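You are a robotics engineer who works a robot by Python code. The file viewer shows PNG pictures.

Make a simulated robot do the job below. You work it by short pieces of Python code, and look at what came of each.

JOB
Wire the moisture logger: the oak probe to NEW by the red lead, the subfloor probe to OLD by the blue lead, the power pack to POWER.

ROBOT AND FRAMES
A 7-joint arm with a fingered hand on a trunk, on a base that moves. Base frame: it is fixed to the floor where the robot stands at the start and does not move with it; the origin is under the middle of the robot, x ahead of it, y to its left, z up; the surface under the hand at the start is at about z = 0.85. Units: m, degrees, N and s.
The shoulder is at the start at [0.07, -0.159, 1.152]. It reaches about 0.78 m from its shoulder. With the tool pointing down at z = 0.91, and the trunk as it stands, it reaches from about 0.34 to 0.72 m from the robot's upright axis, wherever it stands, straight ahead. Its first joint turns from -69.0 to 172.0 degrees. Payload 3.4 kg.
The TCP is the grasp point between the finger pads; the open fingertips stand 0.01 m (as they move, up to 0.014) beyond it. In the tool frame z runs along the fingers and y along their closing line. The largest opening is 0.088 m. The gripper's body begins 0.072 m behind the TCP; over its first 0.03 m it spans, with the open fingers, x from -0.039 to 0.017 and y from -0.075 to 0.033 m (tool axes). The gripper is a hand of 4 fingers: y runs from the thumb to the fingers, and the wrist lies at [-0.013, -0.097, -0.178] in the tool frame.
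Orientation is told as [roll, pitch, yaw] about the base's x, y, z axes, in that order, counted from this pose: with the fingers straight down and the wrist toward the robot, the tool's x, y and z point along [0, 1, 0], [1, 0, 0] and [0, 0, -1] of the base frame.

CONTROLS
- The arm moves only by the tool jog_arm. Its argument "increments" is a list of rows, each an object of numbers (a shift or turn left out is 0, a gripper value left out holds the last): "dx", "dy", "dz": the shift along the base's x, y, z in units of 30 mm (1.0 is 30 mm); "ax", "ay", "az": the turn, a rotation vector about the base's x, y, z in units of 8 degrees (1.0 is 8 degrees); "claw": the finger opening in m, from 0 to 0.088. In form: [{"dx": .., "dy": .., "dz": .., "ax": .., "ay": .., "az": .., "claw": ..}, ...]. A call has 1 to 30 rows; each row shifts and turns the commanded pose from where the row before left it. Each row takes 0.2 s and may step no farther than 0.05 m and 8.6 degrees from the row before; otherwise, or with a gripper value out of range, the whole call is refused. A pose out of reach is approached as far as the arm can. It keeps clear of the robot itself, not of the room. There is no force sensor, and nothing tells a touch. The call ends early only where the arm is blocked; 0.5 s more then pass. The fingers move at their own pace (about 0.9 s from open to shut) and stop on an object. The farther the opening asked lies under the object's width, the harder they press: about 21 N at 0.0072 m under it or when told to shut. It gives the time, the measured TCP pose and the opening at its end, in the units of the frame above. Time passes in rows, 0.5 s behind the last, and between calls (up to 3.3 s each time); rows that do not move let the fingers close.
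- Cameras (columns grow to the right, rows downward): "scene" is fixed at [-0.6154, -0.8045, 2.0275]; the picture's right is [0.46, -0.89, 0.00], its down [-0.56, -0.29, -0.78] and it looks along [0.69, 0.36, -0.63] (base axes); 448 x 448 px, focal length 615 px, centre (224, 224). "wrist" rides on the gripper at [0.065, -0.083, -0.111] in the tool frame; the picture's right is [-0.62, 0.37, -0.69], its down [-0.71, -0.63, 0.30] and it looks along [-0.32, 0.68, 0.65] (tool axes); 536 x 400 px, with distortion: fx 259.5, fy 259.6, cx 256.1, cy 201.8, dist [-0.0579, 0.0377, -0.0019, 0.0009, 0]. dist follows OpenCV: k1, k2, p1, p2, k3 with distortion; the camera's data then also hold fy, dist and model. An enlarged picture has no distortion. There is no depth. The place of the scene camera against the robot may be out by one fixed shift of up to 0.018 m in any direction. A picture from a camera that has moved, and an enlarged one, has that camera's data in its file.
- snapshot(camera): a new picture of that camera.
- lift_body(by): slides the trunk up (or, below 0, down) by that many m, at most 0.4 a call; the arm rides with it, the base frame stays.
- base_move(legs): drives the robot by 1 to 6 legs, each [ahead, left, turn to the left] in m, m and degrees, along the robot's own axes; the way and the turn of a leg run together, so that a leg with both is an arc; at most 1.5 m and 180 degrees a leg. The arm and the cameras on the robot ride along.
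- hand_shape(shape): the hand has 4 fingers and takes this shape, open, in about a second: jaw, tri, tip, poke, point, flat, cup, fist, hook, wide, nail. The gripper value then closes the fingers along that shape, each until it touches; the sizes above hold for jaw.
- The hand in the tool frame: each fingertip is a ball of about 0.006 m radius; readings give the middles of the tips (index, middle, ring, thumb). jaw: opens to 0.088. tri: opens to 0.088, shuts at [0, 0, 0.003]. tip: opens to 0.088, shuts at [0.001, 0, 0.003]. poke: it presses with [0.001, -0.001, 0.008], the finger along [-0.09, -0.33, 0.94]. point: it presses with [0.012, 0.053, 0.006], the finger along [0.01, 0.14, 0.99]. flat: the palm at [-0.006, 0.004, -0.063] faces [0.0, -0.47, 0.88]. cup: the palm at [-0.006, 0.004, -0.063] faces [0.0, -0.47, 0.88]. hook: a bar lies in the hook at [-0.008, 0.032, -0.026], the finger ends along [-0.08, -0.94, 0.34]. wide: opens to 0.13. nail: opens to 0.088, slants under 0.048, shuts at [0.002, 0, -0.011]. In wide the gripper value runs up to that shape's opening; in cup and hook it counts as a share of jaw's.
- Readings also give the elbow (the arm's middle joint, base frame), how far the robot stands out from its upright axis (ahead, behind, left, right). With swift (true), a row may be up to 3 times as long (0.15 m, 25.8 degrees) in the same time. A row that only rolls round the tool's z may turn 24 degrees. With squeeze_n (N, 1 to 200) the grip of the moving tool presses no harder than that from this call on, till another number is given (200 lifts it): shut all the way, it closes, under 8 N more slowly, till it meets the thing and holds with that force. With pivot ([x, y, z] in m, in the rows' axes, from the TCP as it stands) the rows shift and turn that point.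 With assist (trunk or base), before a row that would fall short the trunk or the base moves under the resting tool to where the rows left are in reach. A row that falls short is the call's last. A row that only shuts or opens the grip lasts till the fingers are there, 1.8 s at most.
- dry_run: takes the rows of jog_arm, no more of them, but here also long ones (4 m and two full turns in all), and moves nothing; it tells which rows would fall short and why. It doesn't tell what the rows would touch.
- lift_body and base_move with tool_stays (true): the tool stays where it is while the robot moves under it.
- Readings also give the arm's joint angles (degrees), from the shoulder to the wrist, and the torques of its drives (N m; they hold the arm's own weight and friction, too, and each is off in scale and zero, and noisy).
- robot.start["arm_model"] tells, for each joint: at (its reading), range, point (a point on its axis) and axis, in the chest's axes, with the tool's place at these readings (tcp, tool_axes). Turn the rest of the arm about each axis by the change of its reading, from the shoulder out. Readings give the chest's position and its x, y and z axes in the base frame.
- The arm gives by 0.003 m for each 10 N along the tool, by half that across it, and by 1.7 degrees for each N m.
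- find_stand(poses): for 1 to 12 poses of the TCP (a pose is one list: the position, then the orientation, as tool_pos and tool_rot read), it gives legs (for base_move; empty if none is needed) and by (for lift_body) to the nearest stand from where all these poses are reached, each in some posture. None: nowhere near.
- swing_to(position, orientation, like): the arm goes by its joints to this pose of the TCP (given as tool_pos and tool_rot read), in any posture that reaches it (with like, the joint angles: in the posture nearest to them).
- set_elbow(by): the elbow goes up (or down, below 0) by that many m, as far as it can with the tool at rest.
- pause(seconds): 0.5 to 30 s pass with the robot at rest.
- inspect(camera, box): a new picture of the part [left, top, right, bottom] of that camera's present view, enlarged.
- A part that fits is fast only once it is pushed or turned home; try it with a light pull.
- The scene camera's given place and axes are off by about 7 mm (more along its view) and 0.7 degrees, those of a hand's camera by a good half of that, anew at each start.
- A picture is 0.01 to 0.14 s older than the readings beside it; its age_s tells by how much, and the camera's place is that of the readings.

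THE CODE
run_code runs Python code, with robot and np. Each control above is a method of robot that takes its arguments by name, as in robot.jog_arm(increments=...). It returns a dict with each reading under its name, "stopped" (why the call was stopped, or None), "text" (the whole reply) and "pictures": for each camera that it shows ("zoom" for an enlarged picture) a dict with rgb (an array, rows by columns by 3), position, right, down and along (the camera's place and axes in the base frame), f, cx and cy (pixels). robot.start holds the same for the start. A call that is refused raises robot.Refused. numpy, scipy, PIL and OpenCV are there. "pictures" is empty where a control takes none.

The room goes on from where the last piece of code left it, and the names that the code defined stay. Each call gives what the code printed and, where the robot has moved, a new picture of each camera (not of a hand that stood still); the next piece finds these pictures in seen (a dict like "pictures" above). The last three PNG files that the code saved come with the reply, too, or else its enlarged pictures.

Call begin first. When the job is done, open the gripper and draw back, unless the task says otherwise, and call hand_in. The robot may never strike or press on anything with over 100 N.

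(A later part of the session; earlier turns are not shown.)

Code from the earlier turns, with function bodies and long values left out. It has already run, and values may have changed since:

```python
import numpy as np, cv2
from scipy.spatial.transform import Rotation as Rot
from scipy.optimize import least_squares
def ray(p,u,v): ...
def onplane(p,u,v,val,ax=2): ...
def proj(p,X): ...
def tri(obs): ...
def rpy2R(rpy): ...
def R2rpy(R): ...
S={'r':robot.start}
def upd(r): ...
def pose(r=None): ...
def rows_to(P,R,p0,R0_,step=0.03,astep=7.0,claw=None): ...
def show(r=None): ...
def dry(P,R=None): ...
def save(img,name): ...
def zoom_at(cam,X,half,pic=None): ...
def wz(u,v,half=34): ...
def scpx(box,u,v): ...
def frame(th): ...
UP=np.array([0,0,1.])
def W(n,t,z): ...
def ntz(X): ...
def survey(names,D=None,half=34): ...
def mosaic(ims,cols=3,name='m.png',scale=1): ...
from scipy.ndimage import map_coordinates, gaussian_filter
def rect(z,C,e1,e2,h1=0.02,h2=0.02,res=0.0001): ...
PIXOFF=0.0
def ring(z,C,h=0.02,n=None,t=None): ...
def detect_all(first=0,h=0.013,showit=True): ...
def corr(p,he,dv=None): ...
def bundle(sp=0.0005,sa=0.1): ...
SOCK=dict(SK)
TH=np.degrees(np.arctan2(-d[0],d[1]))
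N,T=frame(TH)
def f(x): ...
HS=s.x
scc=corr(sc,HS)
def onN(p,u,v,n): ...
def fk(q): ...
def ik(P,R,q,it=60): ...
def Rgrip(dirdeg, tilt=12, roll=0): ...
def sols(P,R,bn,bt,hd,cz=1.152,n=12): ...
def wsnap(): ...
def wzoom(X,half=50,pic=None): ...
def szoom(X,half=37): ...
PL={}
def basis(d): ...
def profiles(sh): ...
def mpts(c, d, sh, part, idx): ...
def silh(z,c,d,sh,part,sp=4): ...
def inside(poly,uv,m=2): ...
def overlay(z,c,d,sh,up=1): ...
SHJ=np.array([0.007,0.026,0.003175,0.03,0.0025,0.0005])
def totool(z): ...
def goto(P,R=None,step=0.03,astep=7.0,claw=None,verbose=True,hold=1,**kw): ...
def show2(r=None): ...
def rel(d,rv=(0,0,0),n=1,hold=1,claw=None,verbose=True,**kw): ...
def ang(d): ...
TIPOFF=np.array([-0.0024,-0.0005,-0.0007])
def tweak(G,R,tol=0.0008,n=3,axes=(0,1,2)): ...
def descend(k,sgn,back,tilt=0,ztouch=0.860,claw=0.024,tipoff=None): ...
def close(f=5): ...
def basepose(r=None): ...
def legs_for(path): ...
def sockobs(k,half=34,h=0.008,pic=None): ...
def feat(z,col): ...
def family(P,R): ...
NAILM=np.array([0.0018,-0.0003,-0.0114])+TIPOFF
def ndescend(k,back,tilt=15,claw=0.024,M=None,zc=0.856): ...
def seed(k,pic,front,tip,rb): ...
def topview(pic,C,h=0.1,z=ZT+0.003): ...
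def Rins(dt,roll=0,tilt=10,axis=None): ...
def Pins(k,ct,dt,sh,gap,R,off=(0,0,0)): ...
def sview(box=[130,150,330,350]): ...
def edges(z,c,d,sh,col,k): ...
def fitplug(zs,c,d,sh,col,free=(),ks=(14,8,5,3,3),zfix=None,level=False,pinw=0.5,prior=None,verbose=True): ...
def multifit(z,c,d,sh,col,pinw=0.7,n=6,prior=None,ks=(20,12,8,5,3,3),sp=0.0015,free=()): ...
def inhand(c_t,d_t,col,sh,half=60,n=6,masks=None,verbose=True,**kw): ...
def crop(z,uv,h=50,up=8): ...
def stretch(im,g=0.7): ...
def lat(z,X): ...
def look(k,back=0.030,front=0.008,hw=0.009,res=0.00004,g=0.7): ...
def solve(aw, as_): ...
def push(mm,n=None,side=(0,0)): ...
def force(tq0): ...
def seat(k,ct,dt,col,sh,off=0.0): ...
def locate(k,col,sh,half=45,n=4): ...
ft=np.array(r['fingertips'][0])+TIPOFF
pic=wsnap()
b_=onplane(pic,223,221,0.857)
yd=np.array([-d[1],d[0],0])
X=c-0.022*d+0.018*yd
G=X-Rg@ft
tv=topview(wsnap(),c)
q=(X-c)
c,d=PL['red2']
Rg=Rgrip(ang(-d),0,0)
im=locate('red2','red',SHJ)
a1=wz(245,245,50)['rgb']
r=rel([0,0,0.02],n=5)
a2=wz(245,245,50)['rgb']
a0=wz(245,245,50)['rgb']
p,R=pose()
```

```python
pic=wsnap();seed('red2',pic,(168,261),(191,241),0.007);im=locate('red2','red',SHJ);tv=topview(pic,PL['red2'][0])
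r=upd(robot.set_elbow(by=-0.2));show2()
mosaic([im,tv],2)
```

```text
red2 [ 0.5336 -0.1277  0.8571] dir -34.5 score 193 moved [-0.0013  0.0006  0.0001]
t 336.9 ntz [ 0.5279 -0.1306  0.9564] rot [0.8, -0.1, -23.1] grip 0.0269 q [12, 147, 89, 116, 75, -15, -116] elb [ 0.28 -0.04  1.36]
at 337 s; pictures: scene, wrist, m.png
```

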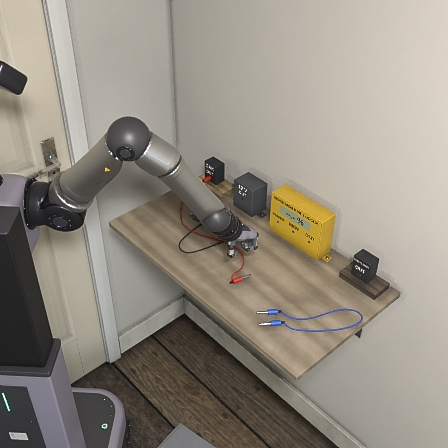

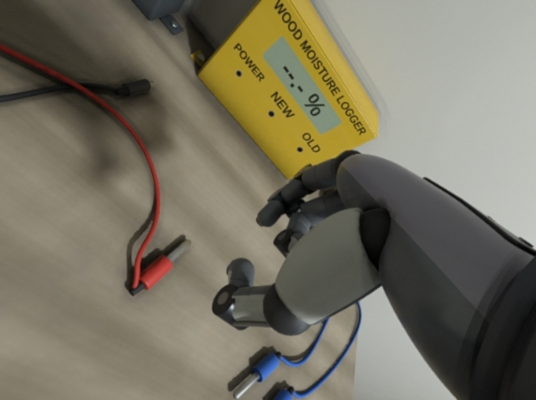

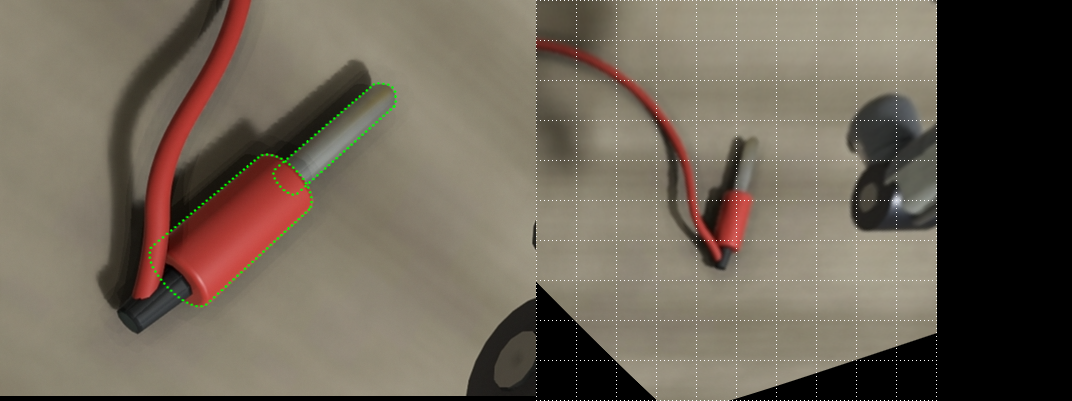

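```python
P1=W(0.55,-0.12,1.12);R1=rpy2R([0,0,-20])
print(dry(P1,R1))
goto(P1,R1)
fam=family(W(0.55,-0.08,1.10),rpy2R([0,0,-20]));print(fam[::2])
def simpath(q1):
    r=S['r'];ch=np.array(r['chest position']);CA=np.array(r['chest axes']).T;qa=np.array(r['joint angles'])
    for s in np.linspace(0,1,7):
        p,R,pts,_=fk(qa+(np.array(q1)-qa)*s);p=CA@p+ch;R=CA@R
        print(round(s,2),'tcp',ntz(p).round(2),'cam',ntz(p+R@[0.075,-0.1,-0.13]).round(2),'elb',ntz(CA@pts[3]+ch).round(2))
qq=[f for f in fam if f[4]<0 and f[5]<0];qq=min(qq,key=lambda f:abs(f[0]-95));print(qq);simpath(qq[:7])
```

```text
would fall short: row 1, 2, 3, 4 (row 1: joint 2 at its end (1 is at the shoulder); short by 0.042 m and 1.0 degrees; another posture of the arm reaches the last pose; with assist the robot looks for a place from which the rows are in reach)
fingertips at the last pose, as now bent (base frame): [[0.497, -0.304, 1.13], [0.473, -0.306, 1.159], [0.466, -0.317, 1.166], [0.46, -0.291, 1.13]]
t 337.6 ntz [ 0.5293 -0.1311  0.9561] rot [0.8, -0.1, -23.1] grip 0.0269 q [2, 147, 90, 116, 83, -22, -120] elb [ 0.3  -0.02  1.37] 
[[ 151.    127.     93.    114.   -124.   -115.      9.      0.3    -0.11    1.03]
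 [ 150.    127.     94.    114.   -124.   -115.      9.      0.3    -0.11    1.03]
 [ 143.    127.     97.    114.   -120.   -111.     12.      0.29   -0.12    1.04]
 [ 135.    128.    100.    114.   -116.   -107.     14.      0.27   -0.13    1.05]
 [ 131.    128.    101.    114.   -114.   -105.     15.      0.27   -0.14    1.06]
 [ 116.    131.    107.    114.   -106.    -96.     18.      0.24   -0.16    1.09]
 [ 113.    131.    108.    114.   -105.    -94.     19.      0.23   -0.16    1.1 ]
 [ 101.    134.    111.    114.   -100.    -86.     21.      0.21   -0.17    1.13]
 [  92.    137.    114.    114.    -95.    -79.     21.      0.2    -0.17    1.16]
 [ 162.     10.    -88.    114.   -114.     44.     96.      0.3     0.12    1.41]
 [ 170.     10.    -85.    114.   -124.     38.    101.      0.27    0.09    1.42]
 [ 170.     10.    -85.    114.   -124.     38.    101.      0.27    0.09    1.42]]
[ 97.   135.   113.   114.   -97.   -83.    21.     0.21  -0.17   1.14]
0.0 tcp [ 0.53 -0.13  0.96] cam [ 0.43 -0.05  1.09] elb [ 0.3  -0.02  1.37]
0.17 tcp [ 0.54 -0.02  0.98] cam [ 0.43 -0.02  1.12] elb [ 0.27 -0.07  1.35]
0.33 tcp [0.52 0.05 1.02] cam [ 0.42 -0.01  1.15] elb [ 0.24 -0.1   1.33]
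0.5 tcp [0.48 0.07 1.04] cam [ 0.41 -0.01  1.18] elb [ 0.22 -0.13  1.29]
0.67 tcp [0.48 0.05 1.04] cam [ 0.41 -0.01  1.2 ] elb [ 0.2  -0.16  1.24]
0.83 tcp [ 0.51 -0.    1.06] cam [0.42 0.   1.21] elb [ 0.2  -0.17  1.19]
1.0 tcp [ 0.55 -0.08  1.1 ] cam [ 0.45 -0.    1.23] elb [ 0.21 -0.17  1.14]
at 338 s; pictures: scene, wrist
```

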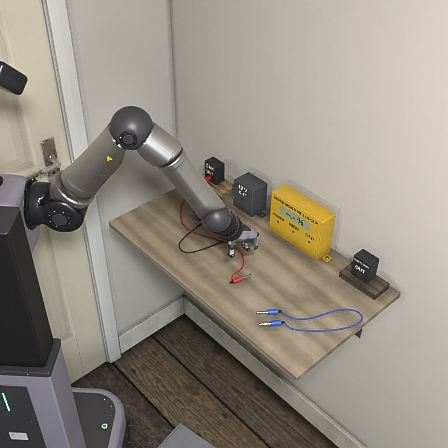

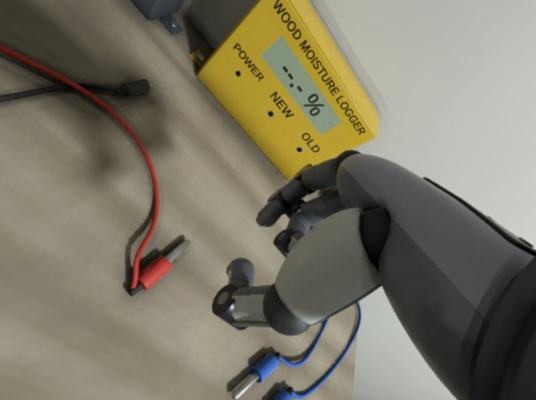

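```python
r=upd(robot.swing_to(position=[float(x) for x in W(0.55,-0.08,1.10)],orientation=[0,0,-20],like=[float(x) for x in qq[:7]]));show2()
goto(W(0.60,-0.03,0.99),rpy2R([0,0,-70]))
r=upd(robot.hand_shape(shape='point'));r=rel([0,0,0],hold=2);ft=np.array(r['fingertips'][0])+TIPOFF;print(ft)
Rg=rpy2R([0,0,-100])
X=W(0.632,-0.062,0.857);G=X-Rg@ft
goto(G+UP*0.04,Rg)
print(dry(G-N*0.11,Rg))
pic=wsnap();C=W(0.6,-0.06,0);tv=topview(pic,C,0.12)
q=(X-C);cv2.circle(tv,(int(200-q@T/0.0006),int(200-q@N/0.0006)),10,(0,255,0),1)
tv2=topview(corr(robot.inspect(camera='scene',box=[170,195,290,315])['pictures']['zoom'],HS),C,0.12)
cv2.circle(tv2,(int(200-q@T/0.0006),int(200-q@N/0.0006)),10,(0,255,0),1)
mosaic([tv,tv2],2,scale=1.5)
```

```text
t 341.7 ntz [ 0.5491 -0.0799  1.1009] rot [0.2, 0.2, -20.2] grip 0.0269 q [93, 136, 115, 113, -95, -81, 22] elb [ 0.2  -0.17  1.15] 
t 344.0 ntz [ 0.6014 -0.0313  0.9913] rot [-0.1, -0.3, -69.9] grip 0.0269 q [82, 117, 100, 115, -123, -92, 93] elb [ 0.3  -0.15  1.16] 
t 346.4 ntz [ 0.6017 -0.0314  0.9913] rot [-0.1, -0.2, -69.9] grip 0.0805 q [82, 117, 100, 115, -123, -92, 93] elb [ 0.3  -0.15  1.16] 
[ 0.0099  0.0523 -0.0007]
t 348.0 ntz [ 0.6112 -0.0112  0.8941] rot [0.0, 0.2, -100.0] grip 0.0805 q [78, 100, 86, 102, -120, -98, 128] elb [ 0.37 -0.1   1.15] 
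every row is in reach
fingertips at the last pose, as now bent (base frame): [[0.474, -0.235, 0.856], [0.464, -0.175, 0.905], [0.452, -0.17, 0.909], [0.482, -0.21, 0.879]]
at 348 s; pictures: scene, wrist, m.png
```

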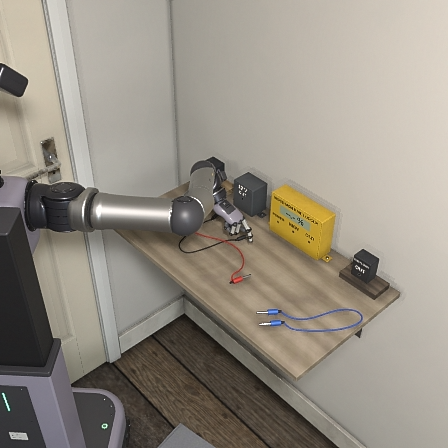

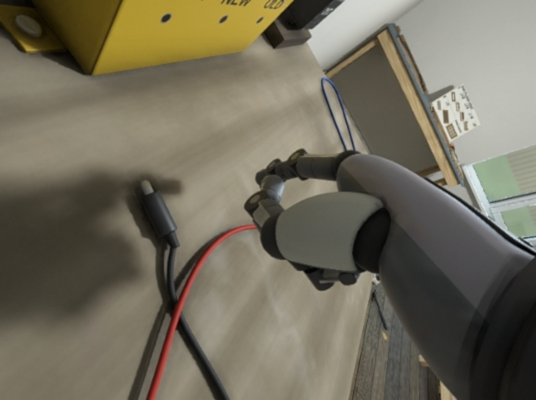

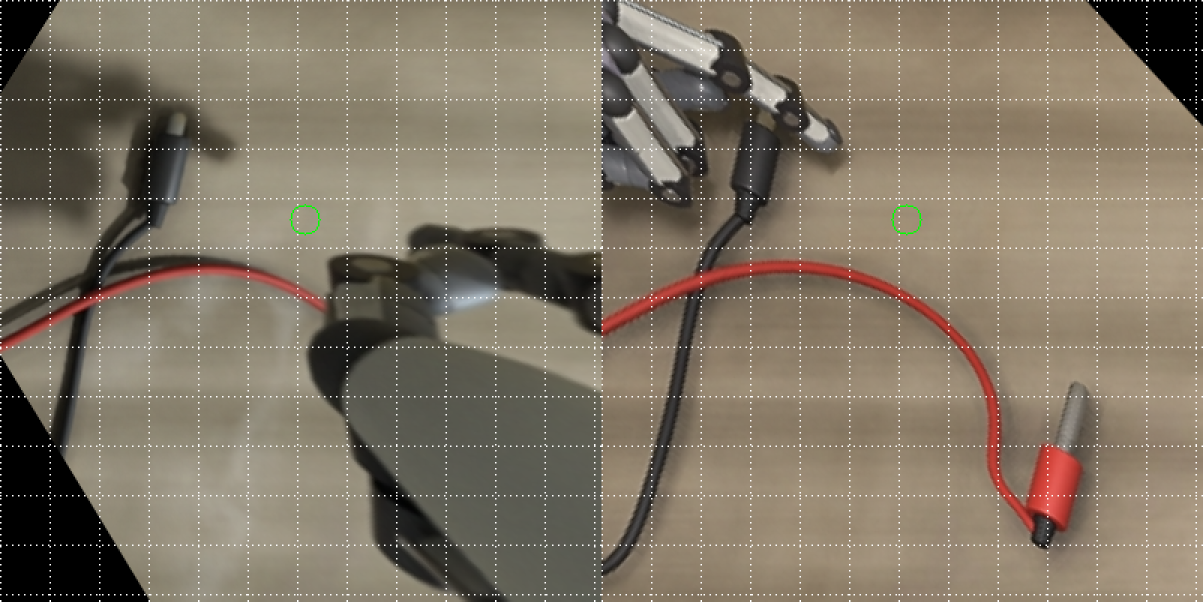

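```python
rel(UP*(0.865-pose()[0][2]),n=4);rel(UP*(0.8560-pose()[0][2]),n=3)
def sctop(C=W(0.56,-0.06,0),h=0.14):
    z=corr(zoom_at('scene',np.array(C)+UP*0.85,70,scc),HS);return topview(z,C,h)
rel(-N*0.06+T*0.005,n=10);a0=sctop()
rel(-N*0.05+T*0.01,n=10);a1=sctop()
mosaic([a0,a1],2,scale=1.5)
```

```text
t 349.3 ntz [ 0.6134 -0.0114  0.8661] rot [-0.1, 0.1, -99.9] grip 0.0805 q [77, 98, 83, 100, -121, -94, 131] elb [ 0.37 -0.1   1.15] 
t 350.3 ntz [ 0.6118 -0.0103  0.8531] rot [0.0, 0.1, -99.9] grip 0.0805 q [76, 97, 82, 99, -121, -92, 132] elb [ 0.38 -0.09  1.14] 
t 353.1 ntz [ 0.5528 -0.0071  0.8542] rot [0.0, 0.0, -99.7] grip 0.0805 q [76, 104, 80, 114, -122, -94, 140] elb [ 0.35 -0.11  1.15] 
t 355.7 ntz [0.5016 0.0043 0.855 ] rot [0.0, 0.0, -99.7] grip 0.0 q [75, 109, 78, 126, -123, -97, 147] elb [ 0.33 -0.13  1.16]
at 356 s; pictures: scene, wrist, m.png
```

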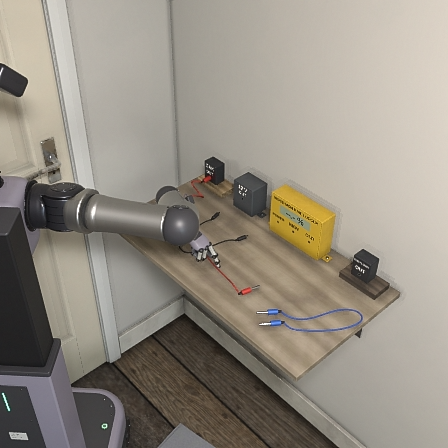

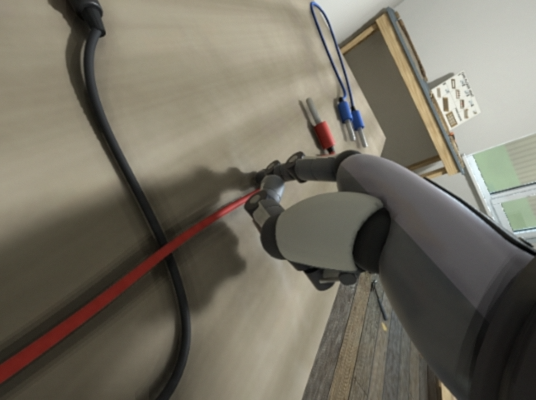

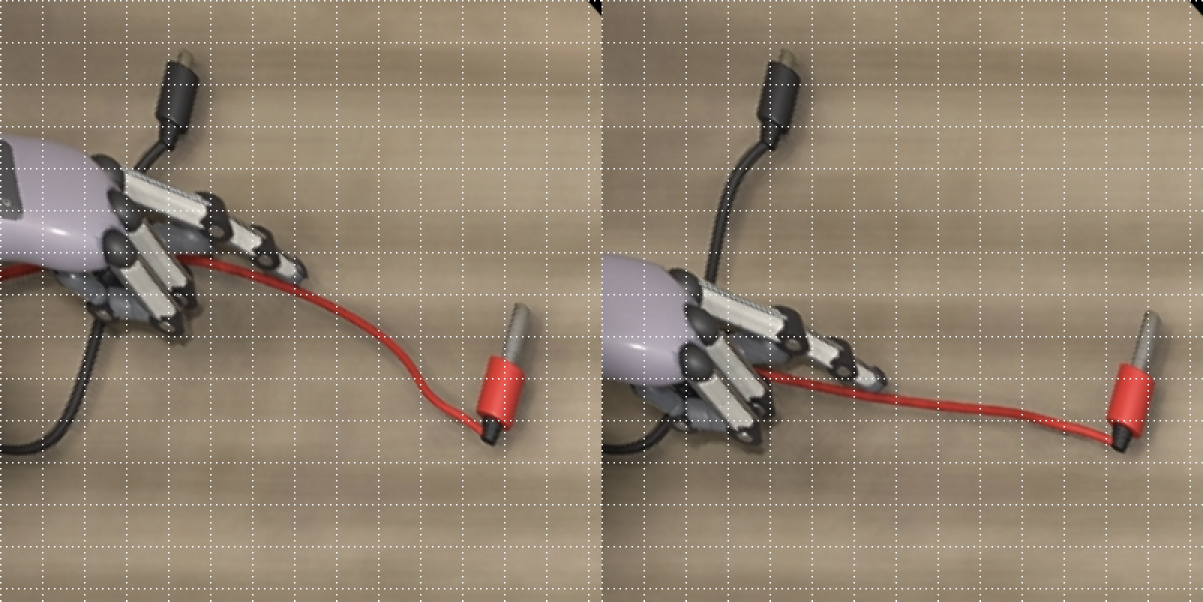

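```python
rel(UP*0.06+N*0.003,n=6)
goto(W(0.53,-0.10,0.93),Rgrip(-25,10,0))
upd(robot.hand_shape(shape='nail'))
goto(W(0.505,-0.165,0.90),Rgrip(-28,10,0),claw=0.026,hold=4)
PL['red2']=(W(0.53,-0.172,0.857),frame(TH-12)[0])
im=locate('red2','red',SHJ,n=6);mosaic([im,topview(wsnap(),PL['red2'][0])],2)
```

```text
t 357.4 ntz [0.5057 0.0045 0.9164] rot [0.0, 0.2, -99.9] grip 0.0803 q [81, 113, 84, 129, -119, -106, 141] elb [ 0.31 -0.14  1.17] 
t 358.8 ntz [ 0.5282 -0.1016  0.9278] rot [9.8, 0.0, -115.0] grip 0.0803 q [82, 125, 84, 120, -124, -98, 140] elb [ 0.26 -0.16  1.17] 
t 361.5 ntz [ 0.5071 -0.1627  0.9006] rot [10.2, 0.0, -118.0] grip 0.0262 q [81, 132, 78, 117, -128, -88, 137] elb [ 0.22 -0.16  1.18] 
red2 [ 0.5223 -0.1727  0.857 ] dir -35.1 score 250 moved [-0.0077 -0.0007 -0.    ]
at 362 s; pictures: scene, wrist, m.png
```

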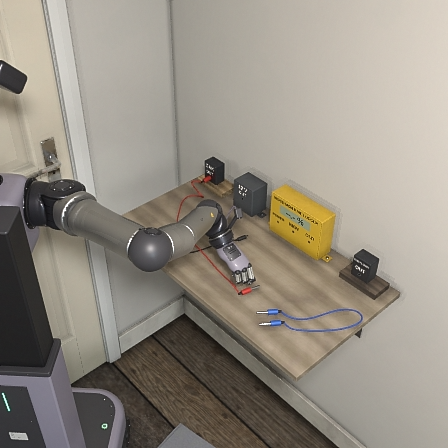

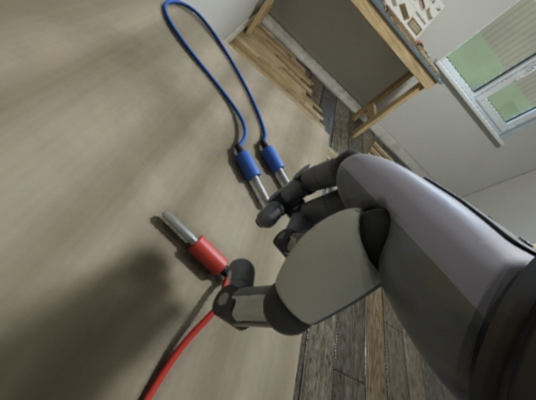

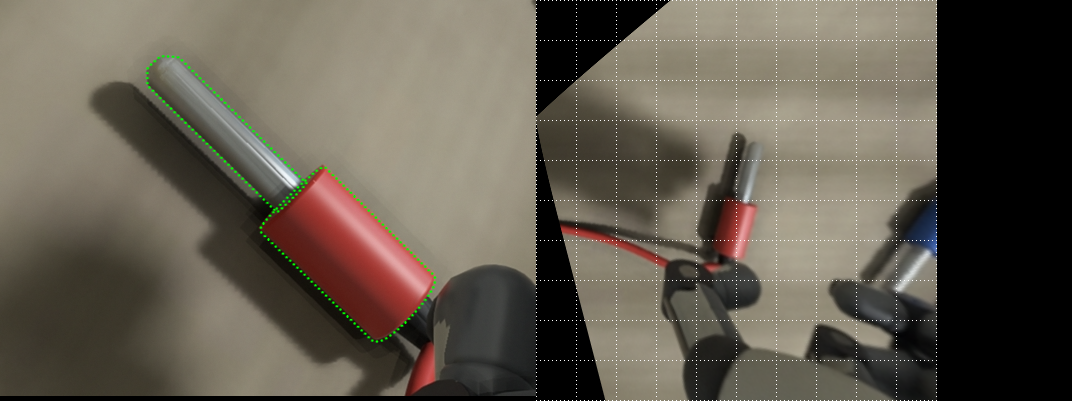

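```python
def npick(k,col,sh,back=0.016,tilt=10,claw=0.026,sq=14):
    G,Rg=ndescend(k,back,tilt=tilt,claw=claw)
    rel([0,0,G[2]-pose()[0][2]],n=3)
    a0=wz(255,245,55)['rgb'];close(5)
    r=rel([0,0,0.008],n=2);print(r['fingertips']);a1=wz(255,245,55)['rgb']
    r=upd(robot.jog_arm(increments=[{'claw':0.0},{'dx':0.0},{'dx':0.0}],squeeze_n=sq));print(r['grip_width'],r['fingertips'])
    rel([0,0,0.025],n=4)
    a_=np.radians(tilt);d0=np.array([np.cos(a_),0,np.sin(a_)])
    ct,dt,z=inhand(NAILM+back*d0+[0.001,0,0.001],d0,col,sh,half=52)
    mosaic([a0,a1,overlay(z,ct,dt,sh)],3);return ct,dt
ct,dt=npick('red2','red',SHJ)
```

```text
t 363.3 ntz [ 0.5097 -0.1705  0.8589] rot [9.9, -0.2, -124.7] grip 0.0258 q [83, 127, 70, 110, -127, -86, 145] elb [ 0.25 -0.16  1.16] 
t 366.1 ntz [ 0.5099 -0.1695  0.8485] rot [10.3, -0.2, -124.7] grip 0.0258 q [83, 126, 68, 109, -128, -85, 147] elb [ 0.25 -0.16  1.16] 
err ntz mm [0.7 0.4 4.3] zt 0.8441880150951524
t 367.1 ntz [ 0.5102 -0.1701  0.845 ] rot [10.4, -0.1, -124.7] grip 0.026 q [83, 125, 67, 108, -128, -84, 147] elb [ 0.25 -0.16  1.16] 
closed 0.013 [[0.0027, 0.0098, -0.0098], [-0.0073, -0.0036, -0.0404], [-0.0204, -0.0062, -0.0479], [0.0021, -0.0139, -0.0124]] [ 0.5099 -0.1704  0.8446]
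t 369.1 ntz [ 0.5097 -0.1695  0.8521] rot [10.4, -0.1, -124.7] grip 0.0094 q [83, 126, 68, 109, -128, -85, 146] elb [ 0.25 -0.16  1.16] 
[[0.0035, 0.0085, -0.0109], [-0.0072, -0.0026, -0.045], [-0.02, -0.0045, -0.0517], [0.0021, -0.0139, -0.0124]]
0.0071 [[0.0027, 0.0078, -0.0101], [-0.007, -0.0022, -0.0498], [-0.0217, -0.004, -0.0542], [0.0023, -0.0137, -0.0117]]
t 371.3 ntz [ 0.5099 -0.1694  0.8754] rot [10.2, -0.2, -124.8] grip 0.0079 q [82, 128, 73, 111, -127, -88, 144] elb [ 0.24 -0.16  1.17] 
in hand 253 c [15.7 -0.4 -9.9] d [ 0.983 -0.021  0.185] tip [45.1 -1.  -4.3]
in hand 253 c [15.7 -0.4 -9.9] d [ 0.983 -0.021  0.185] tip [45.1 -1.  -4.4]
in hand 251 c [ 15.7  -0.5 -10. ] d [ 0.983 -0.022  0.183] tip [45.2 -1.1 -4.5]
at 371 s; pictures: scene, wrist, m.png
```

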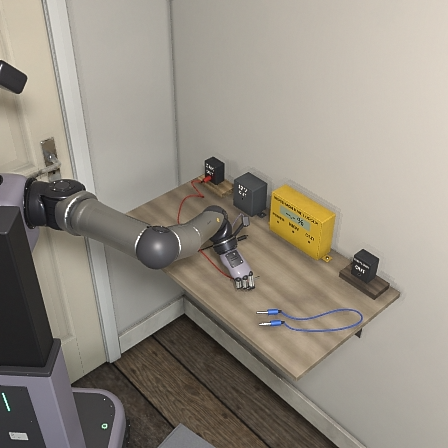

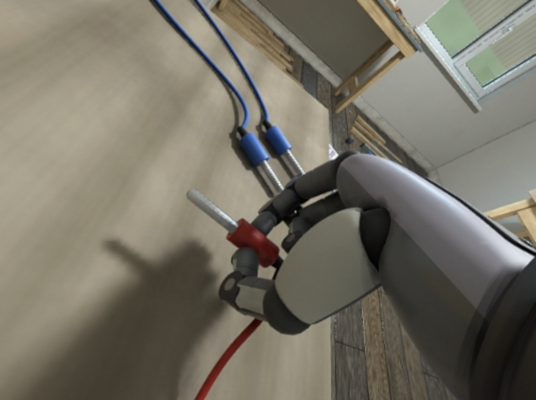

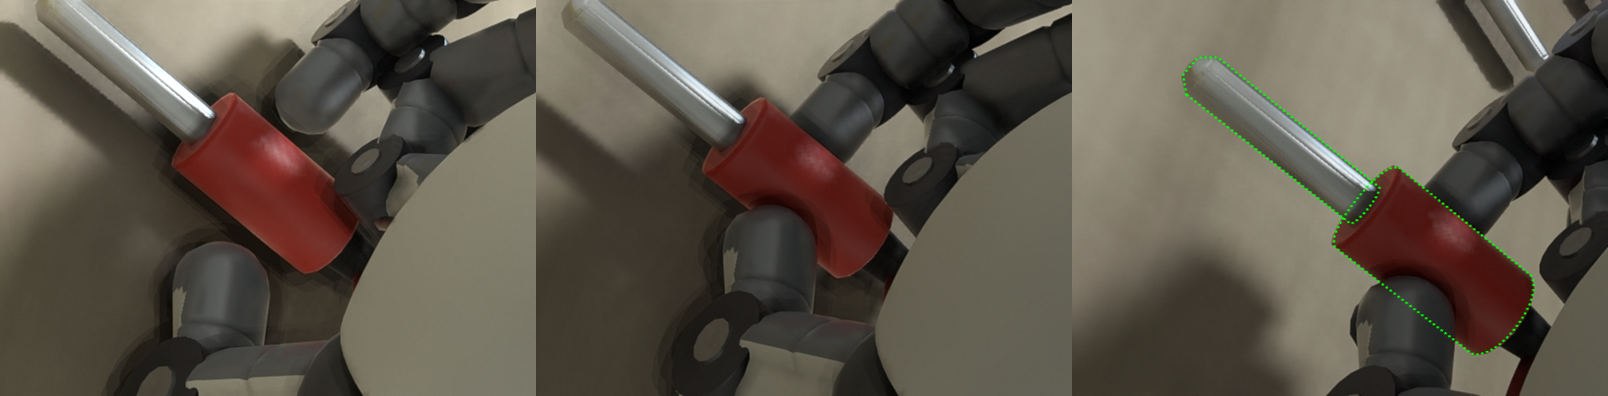

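```python
Ri=Rins(dt,roll=6);G=Pins('new',ct,dt,SHJ,0.03,Ri);print(R2rpy(Ri),ntz(G),'cam',ntz(G+Ri@[0.059,-0.082,-0.1095]))
print(dry(Pins('new',ct,dt,SHJ,-0.04,Ri),Ri))
goto(W(0.58,-0.125,0.90),Ri,step=0.012,astep=4)
goto(G,Ri,step=0.01,astep=4)
ct,dt,z=inhand(ct,dt,'red',SHJ,half=52,n=4)
Ri=Rins(dt,roll=6);G=Pins('new',ct,dt,SHJ,0.006,Ri)
goto(G,Ri,step=0.005,astep=2);tweak(G,Ri,n=2)
look('new')
```

```text
[  10.5274    6.0056 -110.9818] [ 0.6691 -0.1195  0.8884] cam [ 0.7085 -0.0511  1.0147]
every row is in reach
fingertips at the last pose, as now bent (base frame): [[0.653, -0.372, 0.9], [0.639, -0.361, 0.937], [0.626, -0.354, 0.94], [0.659, -0.353, 0.903]]
t 373.3 ntz [ 0.5808 -0.1236  0.9006] rot [10.6, 6.1, -111.3] grip 0.0079 q [84, 121, 80, 105, -123, -85, 130] elb [ 0.27 -0.15  1.16] 
t 376.4 ntz [ 0.6695 -0.1206  0.8892] rot [10.4, 6.2, -110.7] grip 0.0079 q [86, 104, 78, 80, -119, -80, 123] elb [ 0.35 -0.11  1.15] 
in hand 240 c [12.3 -0.6 -9.2] d [ 0.986 -0.039  0.16 ] tip [41.9 -1.8 -4.4]
in hand 235 c [12.  -0.5 -9.2] d [ 0.988 -0.048  0.147] tip [41.7 -2.  -4.7]
in hand 229 c [10.8  0.  -8.7] d [ 0.992 -0.085  0.099] tip [40.6 -2.5 -5.7]
t 378.2 ntz [ 0.6936 -0.1208  0.8901] rot [9.1, 5.9, -111.9] grip 0.0079 q [86, 97, 77, 69, -116, -80, 120] elb [ 0.37 -0.09  1.15] 
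t 379.4 ntz [ 0.6949 -0.1192  0.8907] rot [8.9, 5.7, -112.3] grip 0.0079 q [86, 96, 77, 69, -116, -80, 120] elb [ 0.38 -0.09  1.15] 
lateral axes ntz [[0.0, -0.86, 0.52], [0.0, 0.8, 0.6]] px per mm 25.0 rows 450
at 379 s; pictures: scene, wrist, look.png
```

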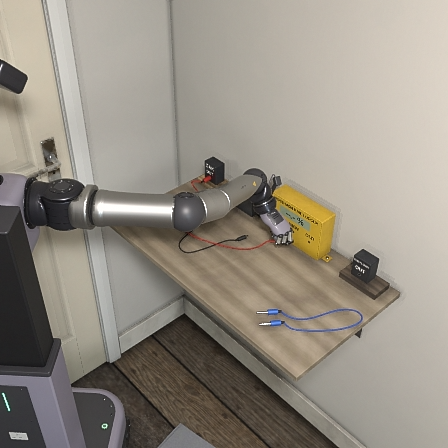

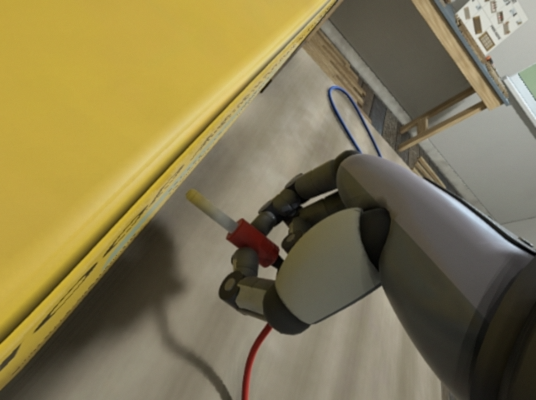

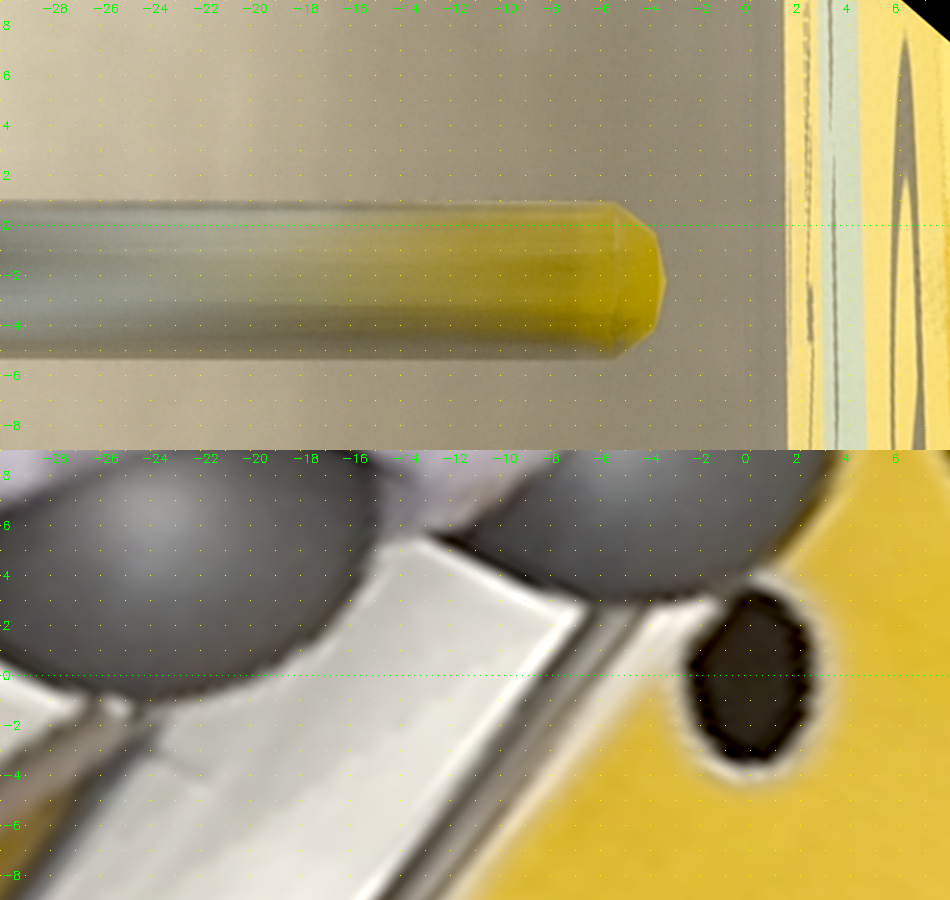

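```python
ct,dt=np.array([0.0157,-0.0004,-0.0099]),np.array([0.983,-0.021,0.185]);dt/=np.linalg.norm(dt)
Ri=Rins(dt,roll=4);G=Pins('new',ct,dt,SHJ,0.017,Ri)
goto(G,Ri,step=0.005,astep=2);tweak(G,Ri,n=2)
G2=Pins('new',ct,dt,SHJ,0.013,Ri);rel(G2-G,n=3,hold=2)
look('new',back=0.036,front=0.008,hw=0.01,res=0.00005)
pic=wsnap();ZZ={k:wzoom(SOCK[k],34,pic) for k in ['power','new','old']}
ims=[]
for k,z in ZZ.items():
    im,o,u=crop(z,proj(z,SOCK[k])[0],70,4);ims.append(stretch(im,1.0))
mosaic(ims,3)
```

```text
t 380.5 ntz [ 0.6835 -0.118   0.8895] rot [10.5, 4.2, -110.8] grip 0.0079 q [86, 100, 77, 76, -120, -80, 123] elb [ 0.36 -0.1   1.15] 
t 381.8 ntz [ 0.6814 -0.12    0.8881] rot [10.7, 4.2, -110.9] grip 0.0079 q [86, 100, 77, 77, -120, -80, 124] elb [ 0.36 -0.1   1.15] 
t 382.8 ntz [ 0.6868 -0.1198  0.8882] rot [10.7, 4.3, -110.9] grip 0.0079 q [86, 99, 76, 75, -120, -79, 123] elb [ 0.37 -0.1   1.15] 
lateral axes ntz [[-0.0, -0.84, 0.54], [0.0, 0.8, 0.6]] px per mm 20.0 rows 400
at 383 s; pictures: scene, wrist, look.png, m.png
```

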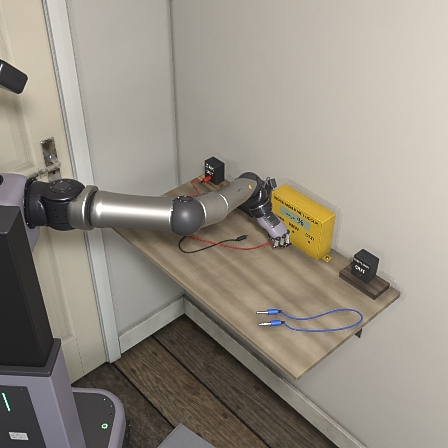

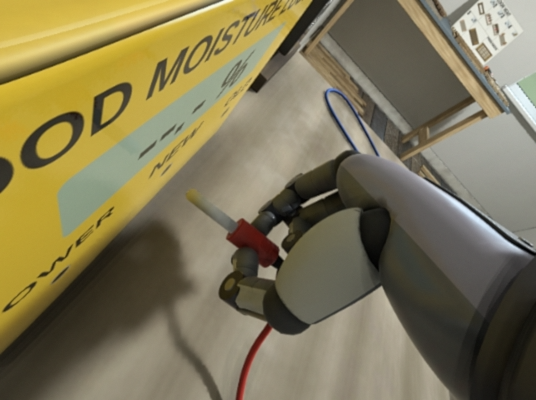

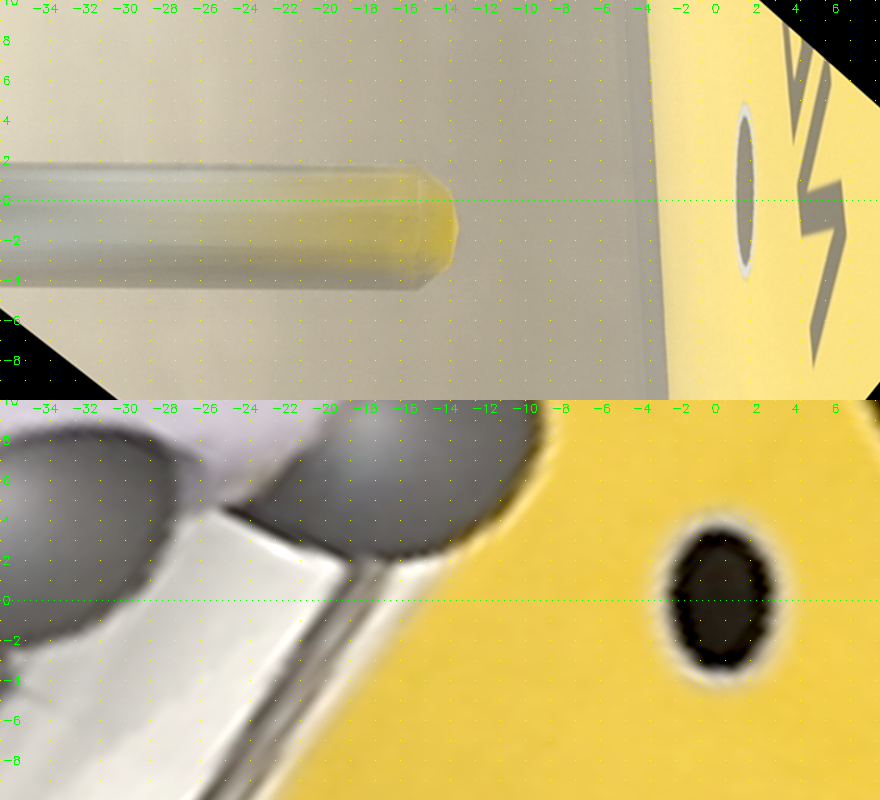

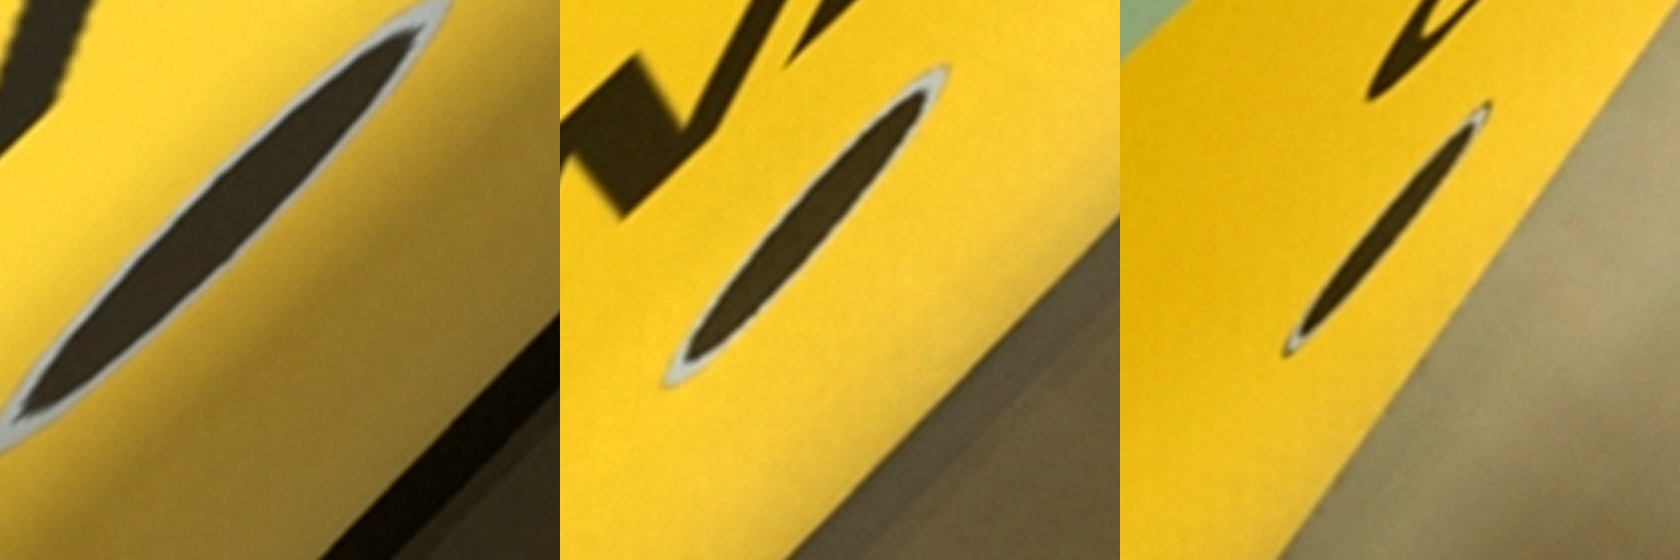

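```python
from scipy import ndimage as ndi
def holecen(z,X):
    u,v=proj(z,X)[0];im=z['rgb'].astype(float);Y=im[...,0]+im[...,1]
    yy,xx=np.mgrid[:Y.shape[0],:Y.shape[1]];near=np.hypot(xx-u,yy-v)<70
    hi=np.percentile(Y[near],75);lo=np.percentile(Y[np.hypot(xx-u,yy-v)<35],2)
    lab,n=ndi.label(gaussian_filter(Y,0.7)<lo+0.3*(hi-lo));best=None
    for i in range(1,n+1):
        m=lab==i;a=m.sum()
        if a<40 or a>4000: continue
        c=np.array([xx[m].mean(),yy[m].mean()]);dd=np.hypot(*(c-[u,v]))
        ev=np.linalg.eigvalsh(np.cov(xx[m],yy[m]));fill=a/(4*np.pi*np.sqrt(max(ev[0]*ev[1],1e-6)))
        if fill>0.93 and dd<45 and (best is None or dd<best[0]): best=(dd,c)
    return None if best is None else best[1]
def relsock(k,ct,dt,sh,names=('power','new','old')):
    pic=wsnap();obs=[]
    for j in names:
        u,v=proj(pic,SOCK[j])[0]
        if not(10<u<526 and 10<v<390): continue
        z=wzoom(SOCK[j],34,pic);c=holecen(z,SOCK[j])
        if c is not None: obs.append((j,z,c))
    p,R=pose();cam=pic['position']
    def mv(z,x):
        q=dict(z);Rr=Rot.from_rotvec(x[3:]).as_matrix();q['position']=z['position']+x[:3]
        for a in ['right','down','along']: q[a]=Rr@z[a]
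        return q
    f=lambda x:np.r_[np.concatenate([(proj(mv(z,x),SOCK[j])[0]-c)/0.7 for j,z,c in obs]),x[:3]/0.0015,x[3:]/np.radians(0.2)]
    s=least_squares(f,np.zeros(6),x_scale=1e-3);x=s.x;Rr=Rot.from_rotvec(x[3:]).as_matrix()
    tip=cam+x[:3]+Rr@(p+R@(ct+dt*sh[3])-cam);ax_=Rr@R@dt;e=SOCK[k]-tip
    print([o[0] for o in obs],'res',s.fun[:-6].round(1),'cam corr',(ntz(x[:3])*1000).round(1),np.degrees(ntz(x[3:])).round(2))
    print('socket-tip ntz mm',(ntz(e)*1000).round(2),'axis off deg (t,z)',np.degrees(ntz(ax_)[1:]).round(1));return e
e=relsock('new',ct,dt,SHJ)
c3,d3,z=inhand(ct,dt,'red',SHJ,half=52,n=3,pinw=0.02,ks=(8,5,3,3),sp=0.0005);save(overlay(z,ct,dt,SHJ,2),'o.png')
```

```text
['power', 'new', 'old'] res [-0.2 -0.1  0.8  0.1 -0.6 -0. ] cam corr [-1.1 -0.2 -0.4] [0.16 0.04 0.01]
socket-tip ntz mm [13.42 -0.26  0.64] axis off deg (t,z) [0.1 0.1]
in hand 222 c [ 14.6  -1.6 -10.5] d [ 0.992 -0.082  0.097] tip [44.3 -4.1 -7.6]
in hand 220 c [ 14.5  -1.5 -10.3] d [ 0.991 -0.075  0.108] tip [44.3 -3.7 -7. ]
in hand 216 c [ 14.5  -1.5 -10.3] d [ 0.991 -0.074  0.109] tip [44.3 -3.7 -7. ]
at 383 s; pictures: o.png
```

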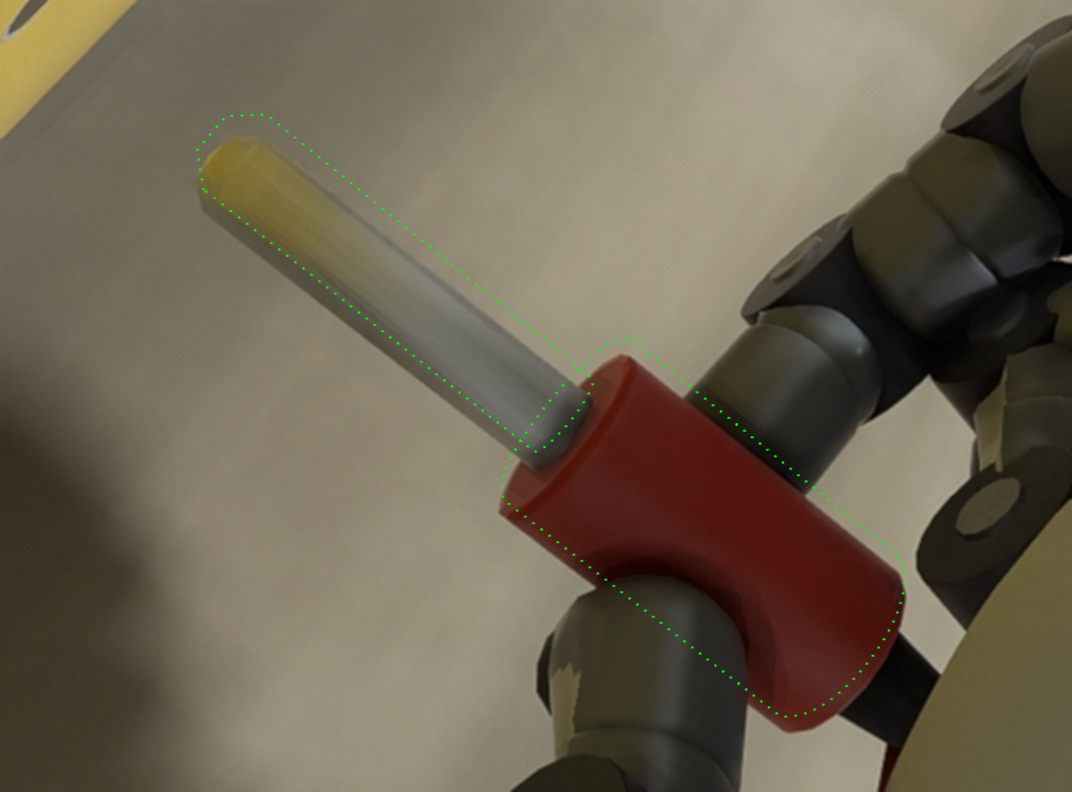

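```python
def edges(z,c,d,sh,col,k):
    out=[];B=silh(z,c,d,sh,'body',3);Pn=silh(z,c,d,sh,'pin',2.5);H,Wd=z['rgb'].shape[:2]
    for part,(idx,uv,nr,poly),other in [('body',B,Pn[3]),('pin',Pn,B[3])]:
        ok=~inside(other,uv,4)&(uv[:,0]>k+2)&(uv[:,0]<Wd-k-3)&(uv[:,1]>k+2)&(uv[:,1]<H-k-3)
        for mk in z.get('mask',[]): ok&=~inside(np.array(mk),uv,0)
        idx,uv,nr=idx[ok],uv[ok],nr[ok]
        if not len(uv): continue
        s=np.arange(-k,k+0.01,0.25);Q=uv[:,None]+s[None,:,None]*nr[:,None]
        def G(name): return -np.gradient(map_coordinates(feat(z,name),[Q[...,1]-PIXOFF,Q[...,0]-PIXOFF],order=1),axis=1)*4
        if part=='body': g=G(col) if col!='blk' else np.maximum(G('blk'),-G('lum'))
        else: g=np.hypot(0.6*G('blk'),1.5*G('lum'))
        g=g*np.exp(-(s/k)**2/2*0.8)
        j=g.argmax(1);gm=g.max(1);good=(gm>(0.04 if part=='body' else 0.025))&(j>0)&(j<len(s)-1)
        out.append((part,idx[good],Q[np.arange(len(j)),j][good],nr[good]))
    return out
def refit(z,ct,dt,col,sh):
    res=[];ry=ct-z['position'];ry-=dt*(ry@dt);ry/=np.linalg.norm(ry)
    for a in (-0.07,-0.035,0,0.035,0.07):
        d0=dt+a*ry;d0/=np.linalg.norm(d0)
        c,d,_=fitplug([z],ct,d0,sh,col,ks=(16,8,4),pinw=0.01,verbose=False,prior=lambda c,d:[((d-d0)@ry)/0.002])
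        c,d,_=fitplug([z],c,d,sh,col,ks=(6,4,3,3),pinw=0.8,verbose=False);res.append((fitplug.score,c,d))
    res.sort(key=lambda x:-x[0])
    for s_,c,d in res[:3]: print('in hand',round(s_),'c',(c*1000).round(1),'d',d.round(3),'tip',((c+d*sh[3])*1000).round(1))
    return res[0][1],res[0][2]
def inhand2(ct,dt,col,sh,half=52):
    p,R=pose();z=totool(wzoom(p+R@(ct+(sh[3]-sh[1])/2*dt),half));c,d=refit(z,ct,dt,col,sh);return c,d,z
ct,dt,z=inhand2(ct,dt,'red',SHJ);save(overlay(z,ct,dt,SHJ,2),'o.png')
e=relsock('new',ct,dt,SHJ)
```

```text
in hand 256 c [14.4 -0.5 -8.6] d [ 0.976 -0.011  0.217] tip [43.7 -0.8 -2.1]
in hand 256 c [14.4 -0.5 -8.6] d [ 0.976 -0.012  0.216] tip [43.7 -0.8 -2.1]
in hand 256 c [14.4 -0.5 -8.6] d [ 0.976 -0.011  0.216] tip [43.7 -0.8 -2.1]
['power', 'new', 'old'] res [-0.2 -0.1  0.8  0.2 -0.6 -0. ] cam corr [-1.1 -0.2 -0.4] [0.17 0.04 0.01]
socket-tip ntz mm [14.46 -0.25  3.16] axis off deg (t,z) [-0.4 -1.8]
at 383 s; pictures: o.png
```

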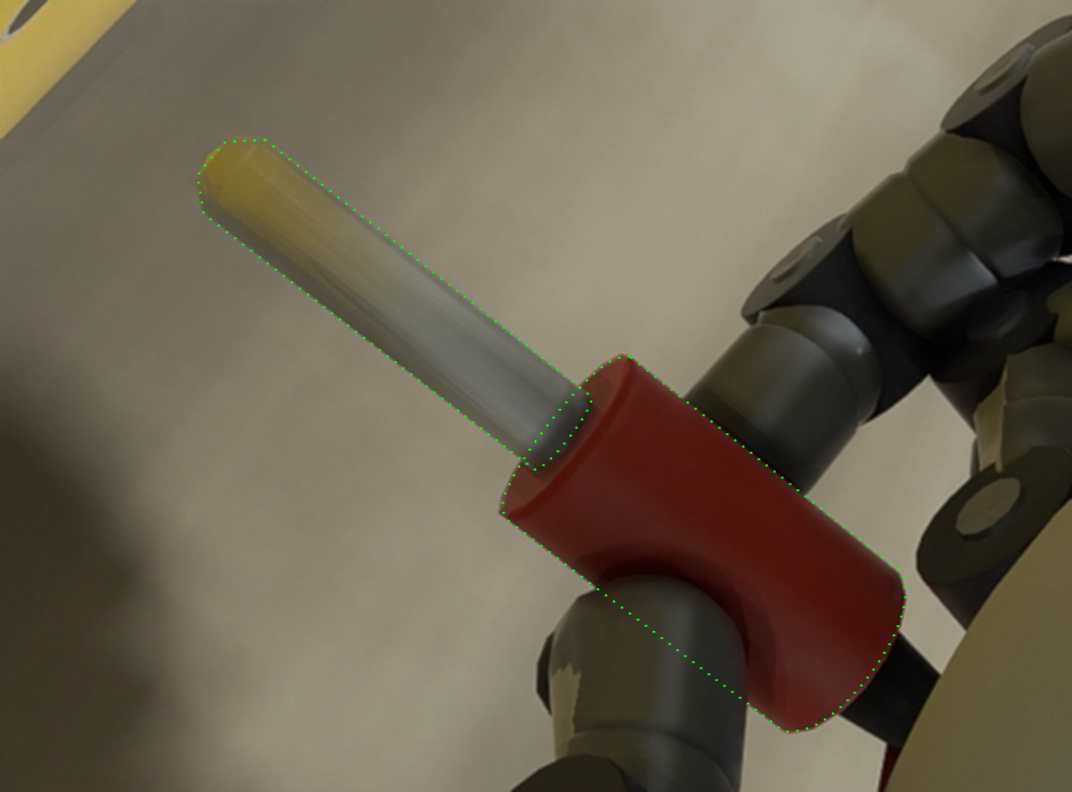

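```python
rel(N*0.005+T*-0.0006+UP*0.0026,n=4,hold=2)
ct,dt,z=inhand2(ct,dt,'red',SHJ)
e=relsock('new',ct,dt,SHJ)
look('new',back=0.036,front=0.008,hw=0.01,res=0.00005)
```

```text
t 384.1 ntz [ 0.6924 -0.1199  0.8914] rot [10.7, 4.3, -110.9] grip 0.0079 q [86, 98, 77, 73, -119, -79, 122] elb [ 0.37 -0.09  1.15] 
in hand 254 c [14.3  0.1 -7.8] d [ 0.977 -0.008  0.215] tip [43.6 -0.2 -1.3]
in hand 253 c [14.3  0.1 -7.8] d [ 0.977 -0.009  0.214] tip [43.6 -0.2 -1.4]
in hand 253 c [14.3  0.1 -7.8] d [ 0.977 -0.009  0.213] tip [43.6 -0.2 -1.4]
['new', 'old'] res [ 0.1  0.1 -0.1 -0.1] cam corr [-1.2 -0.9  0.2] [-0.04  0.04  0.05]
socket-tip ntz mm [ 8.87  1.56 -0.13] axis off deg (t,z) [-0.5 -1.7]
lateral axes ntz [[0.0, -0.85, 0.52], [0.0, 0.8, 0.6]] px per mm 20.0 rows 400
at 384 s; pictures: scene, wrist, look.png
```

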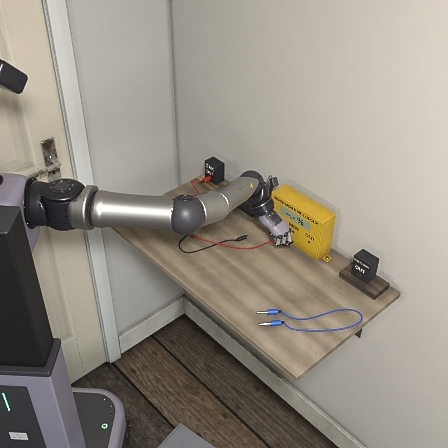

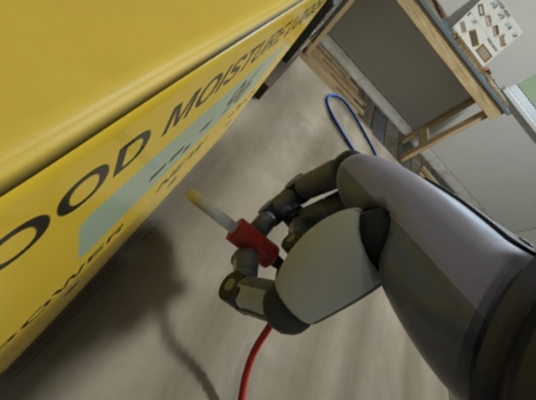

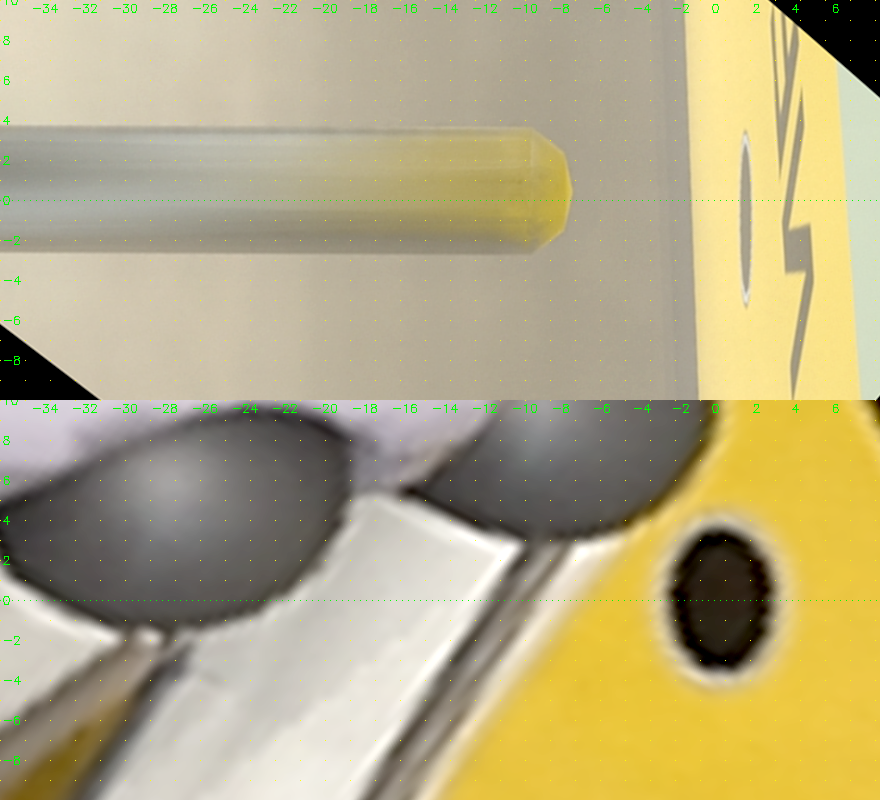

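```python
dv=solve(-1.4,0.3)
rel(N*0.004+dv*0.8,n=3,hold=2)
look('new',back=0.024,front=0.008,hw=0.008,res=0.000033,g=1.3)
```

```text
move t,z mm [ 1.08 -0.92]
t 385.2 ntz [ 0.6953 -0.1213  0.8908] rot [10.7, 4.2, -110.9] grip 0.0079 q [86, 98, 77, 72, -119, -79, 121] elb [ 0.37 -0.09  1.15] 
lateral axes ntz [[-0.0, -0.85, 0.53], [0.0, 0.8, 0.6]] px per mm 30.3030303030303 rows 485
at 385 s; pictures: scene, wrist, look.png
```

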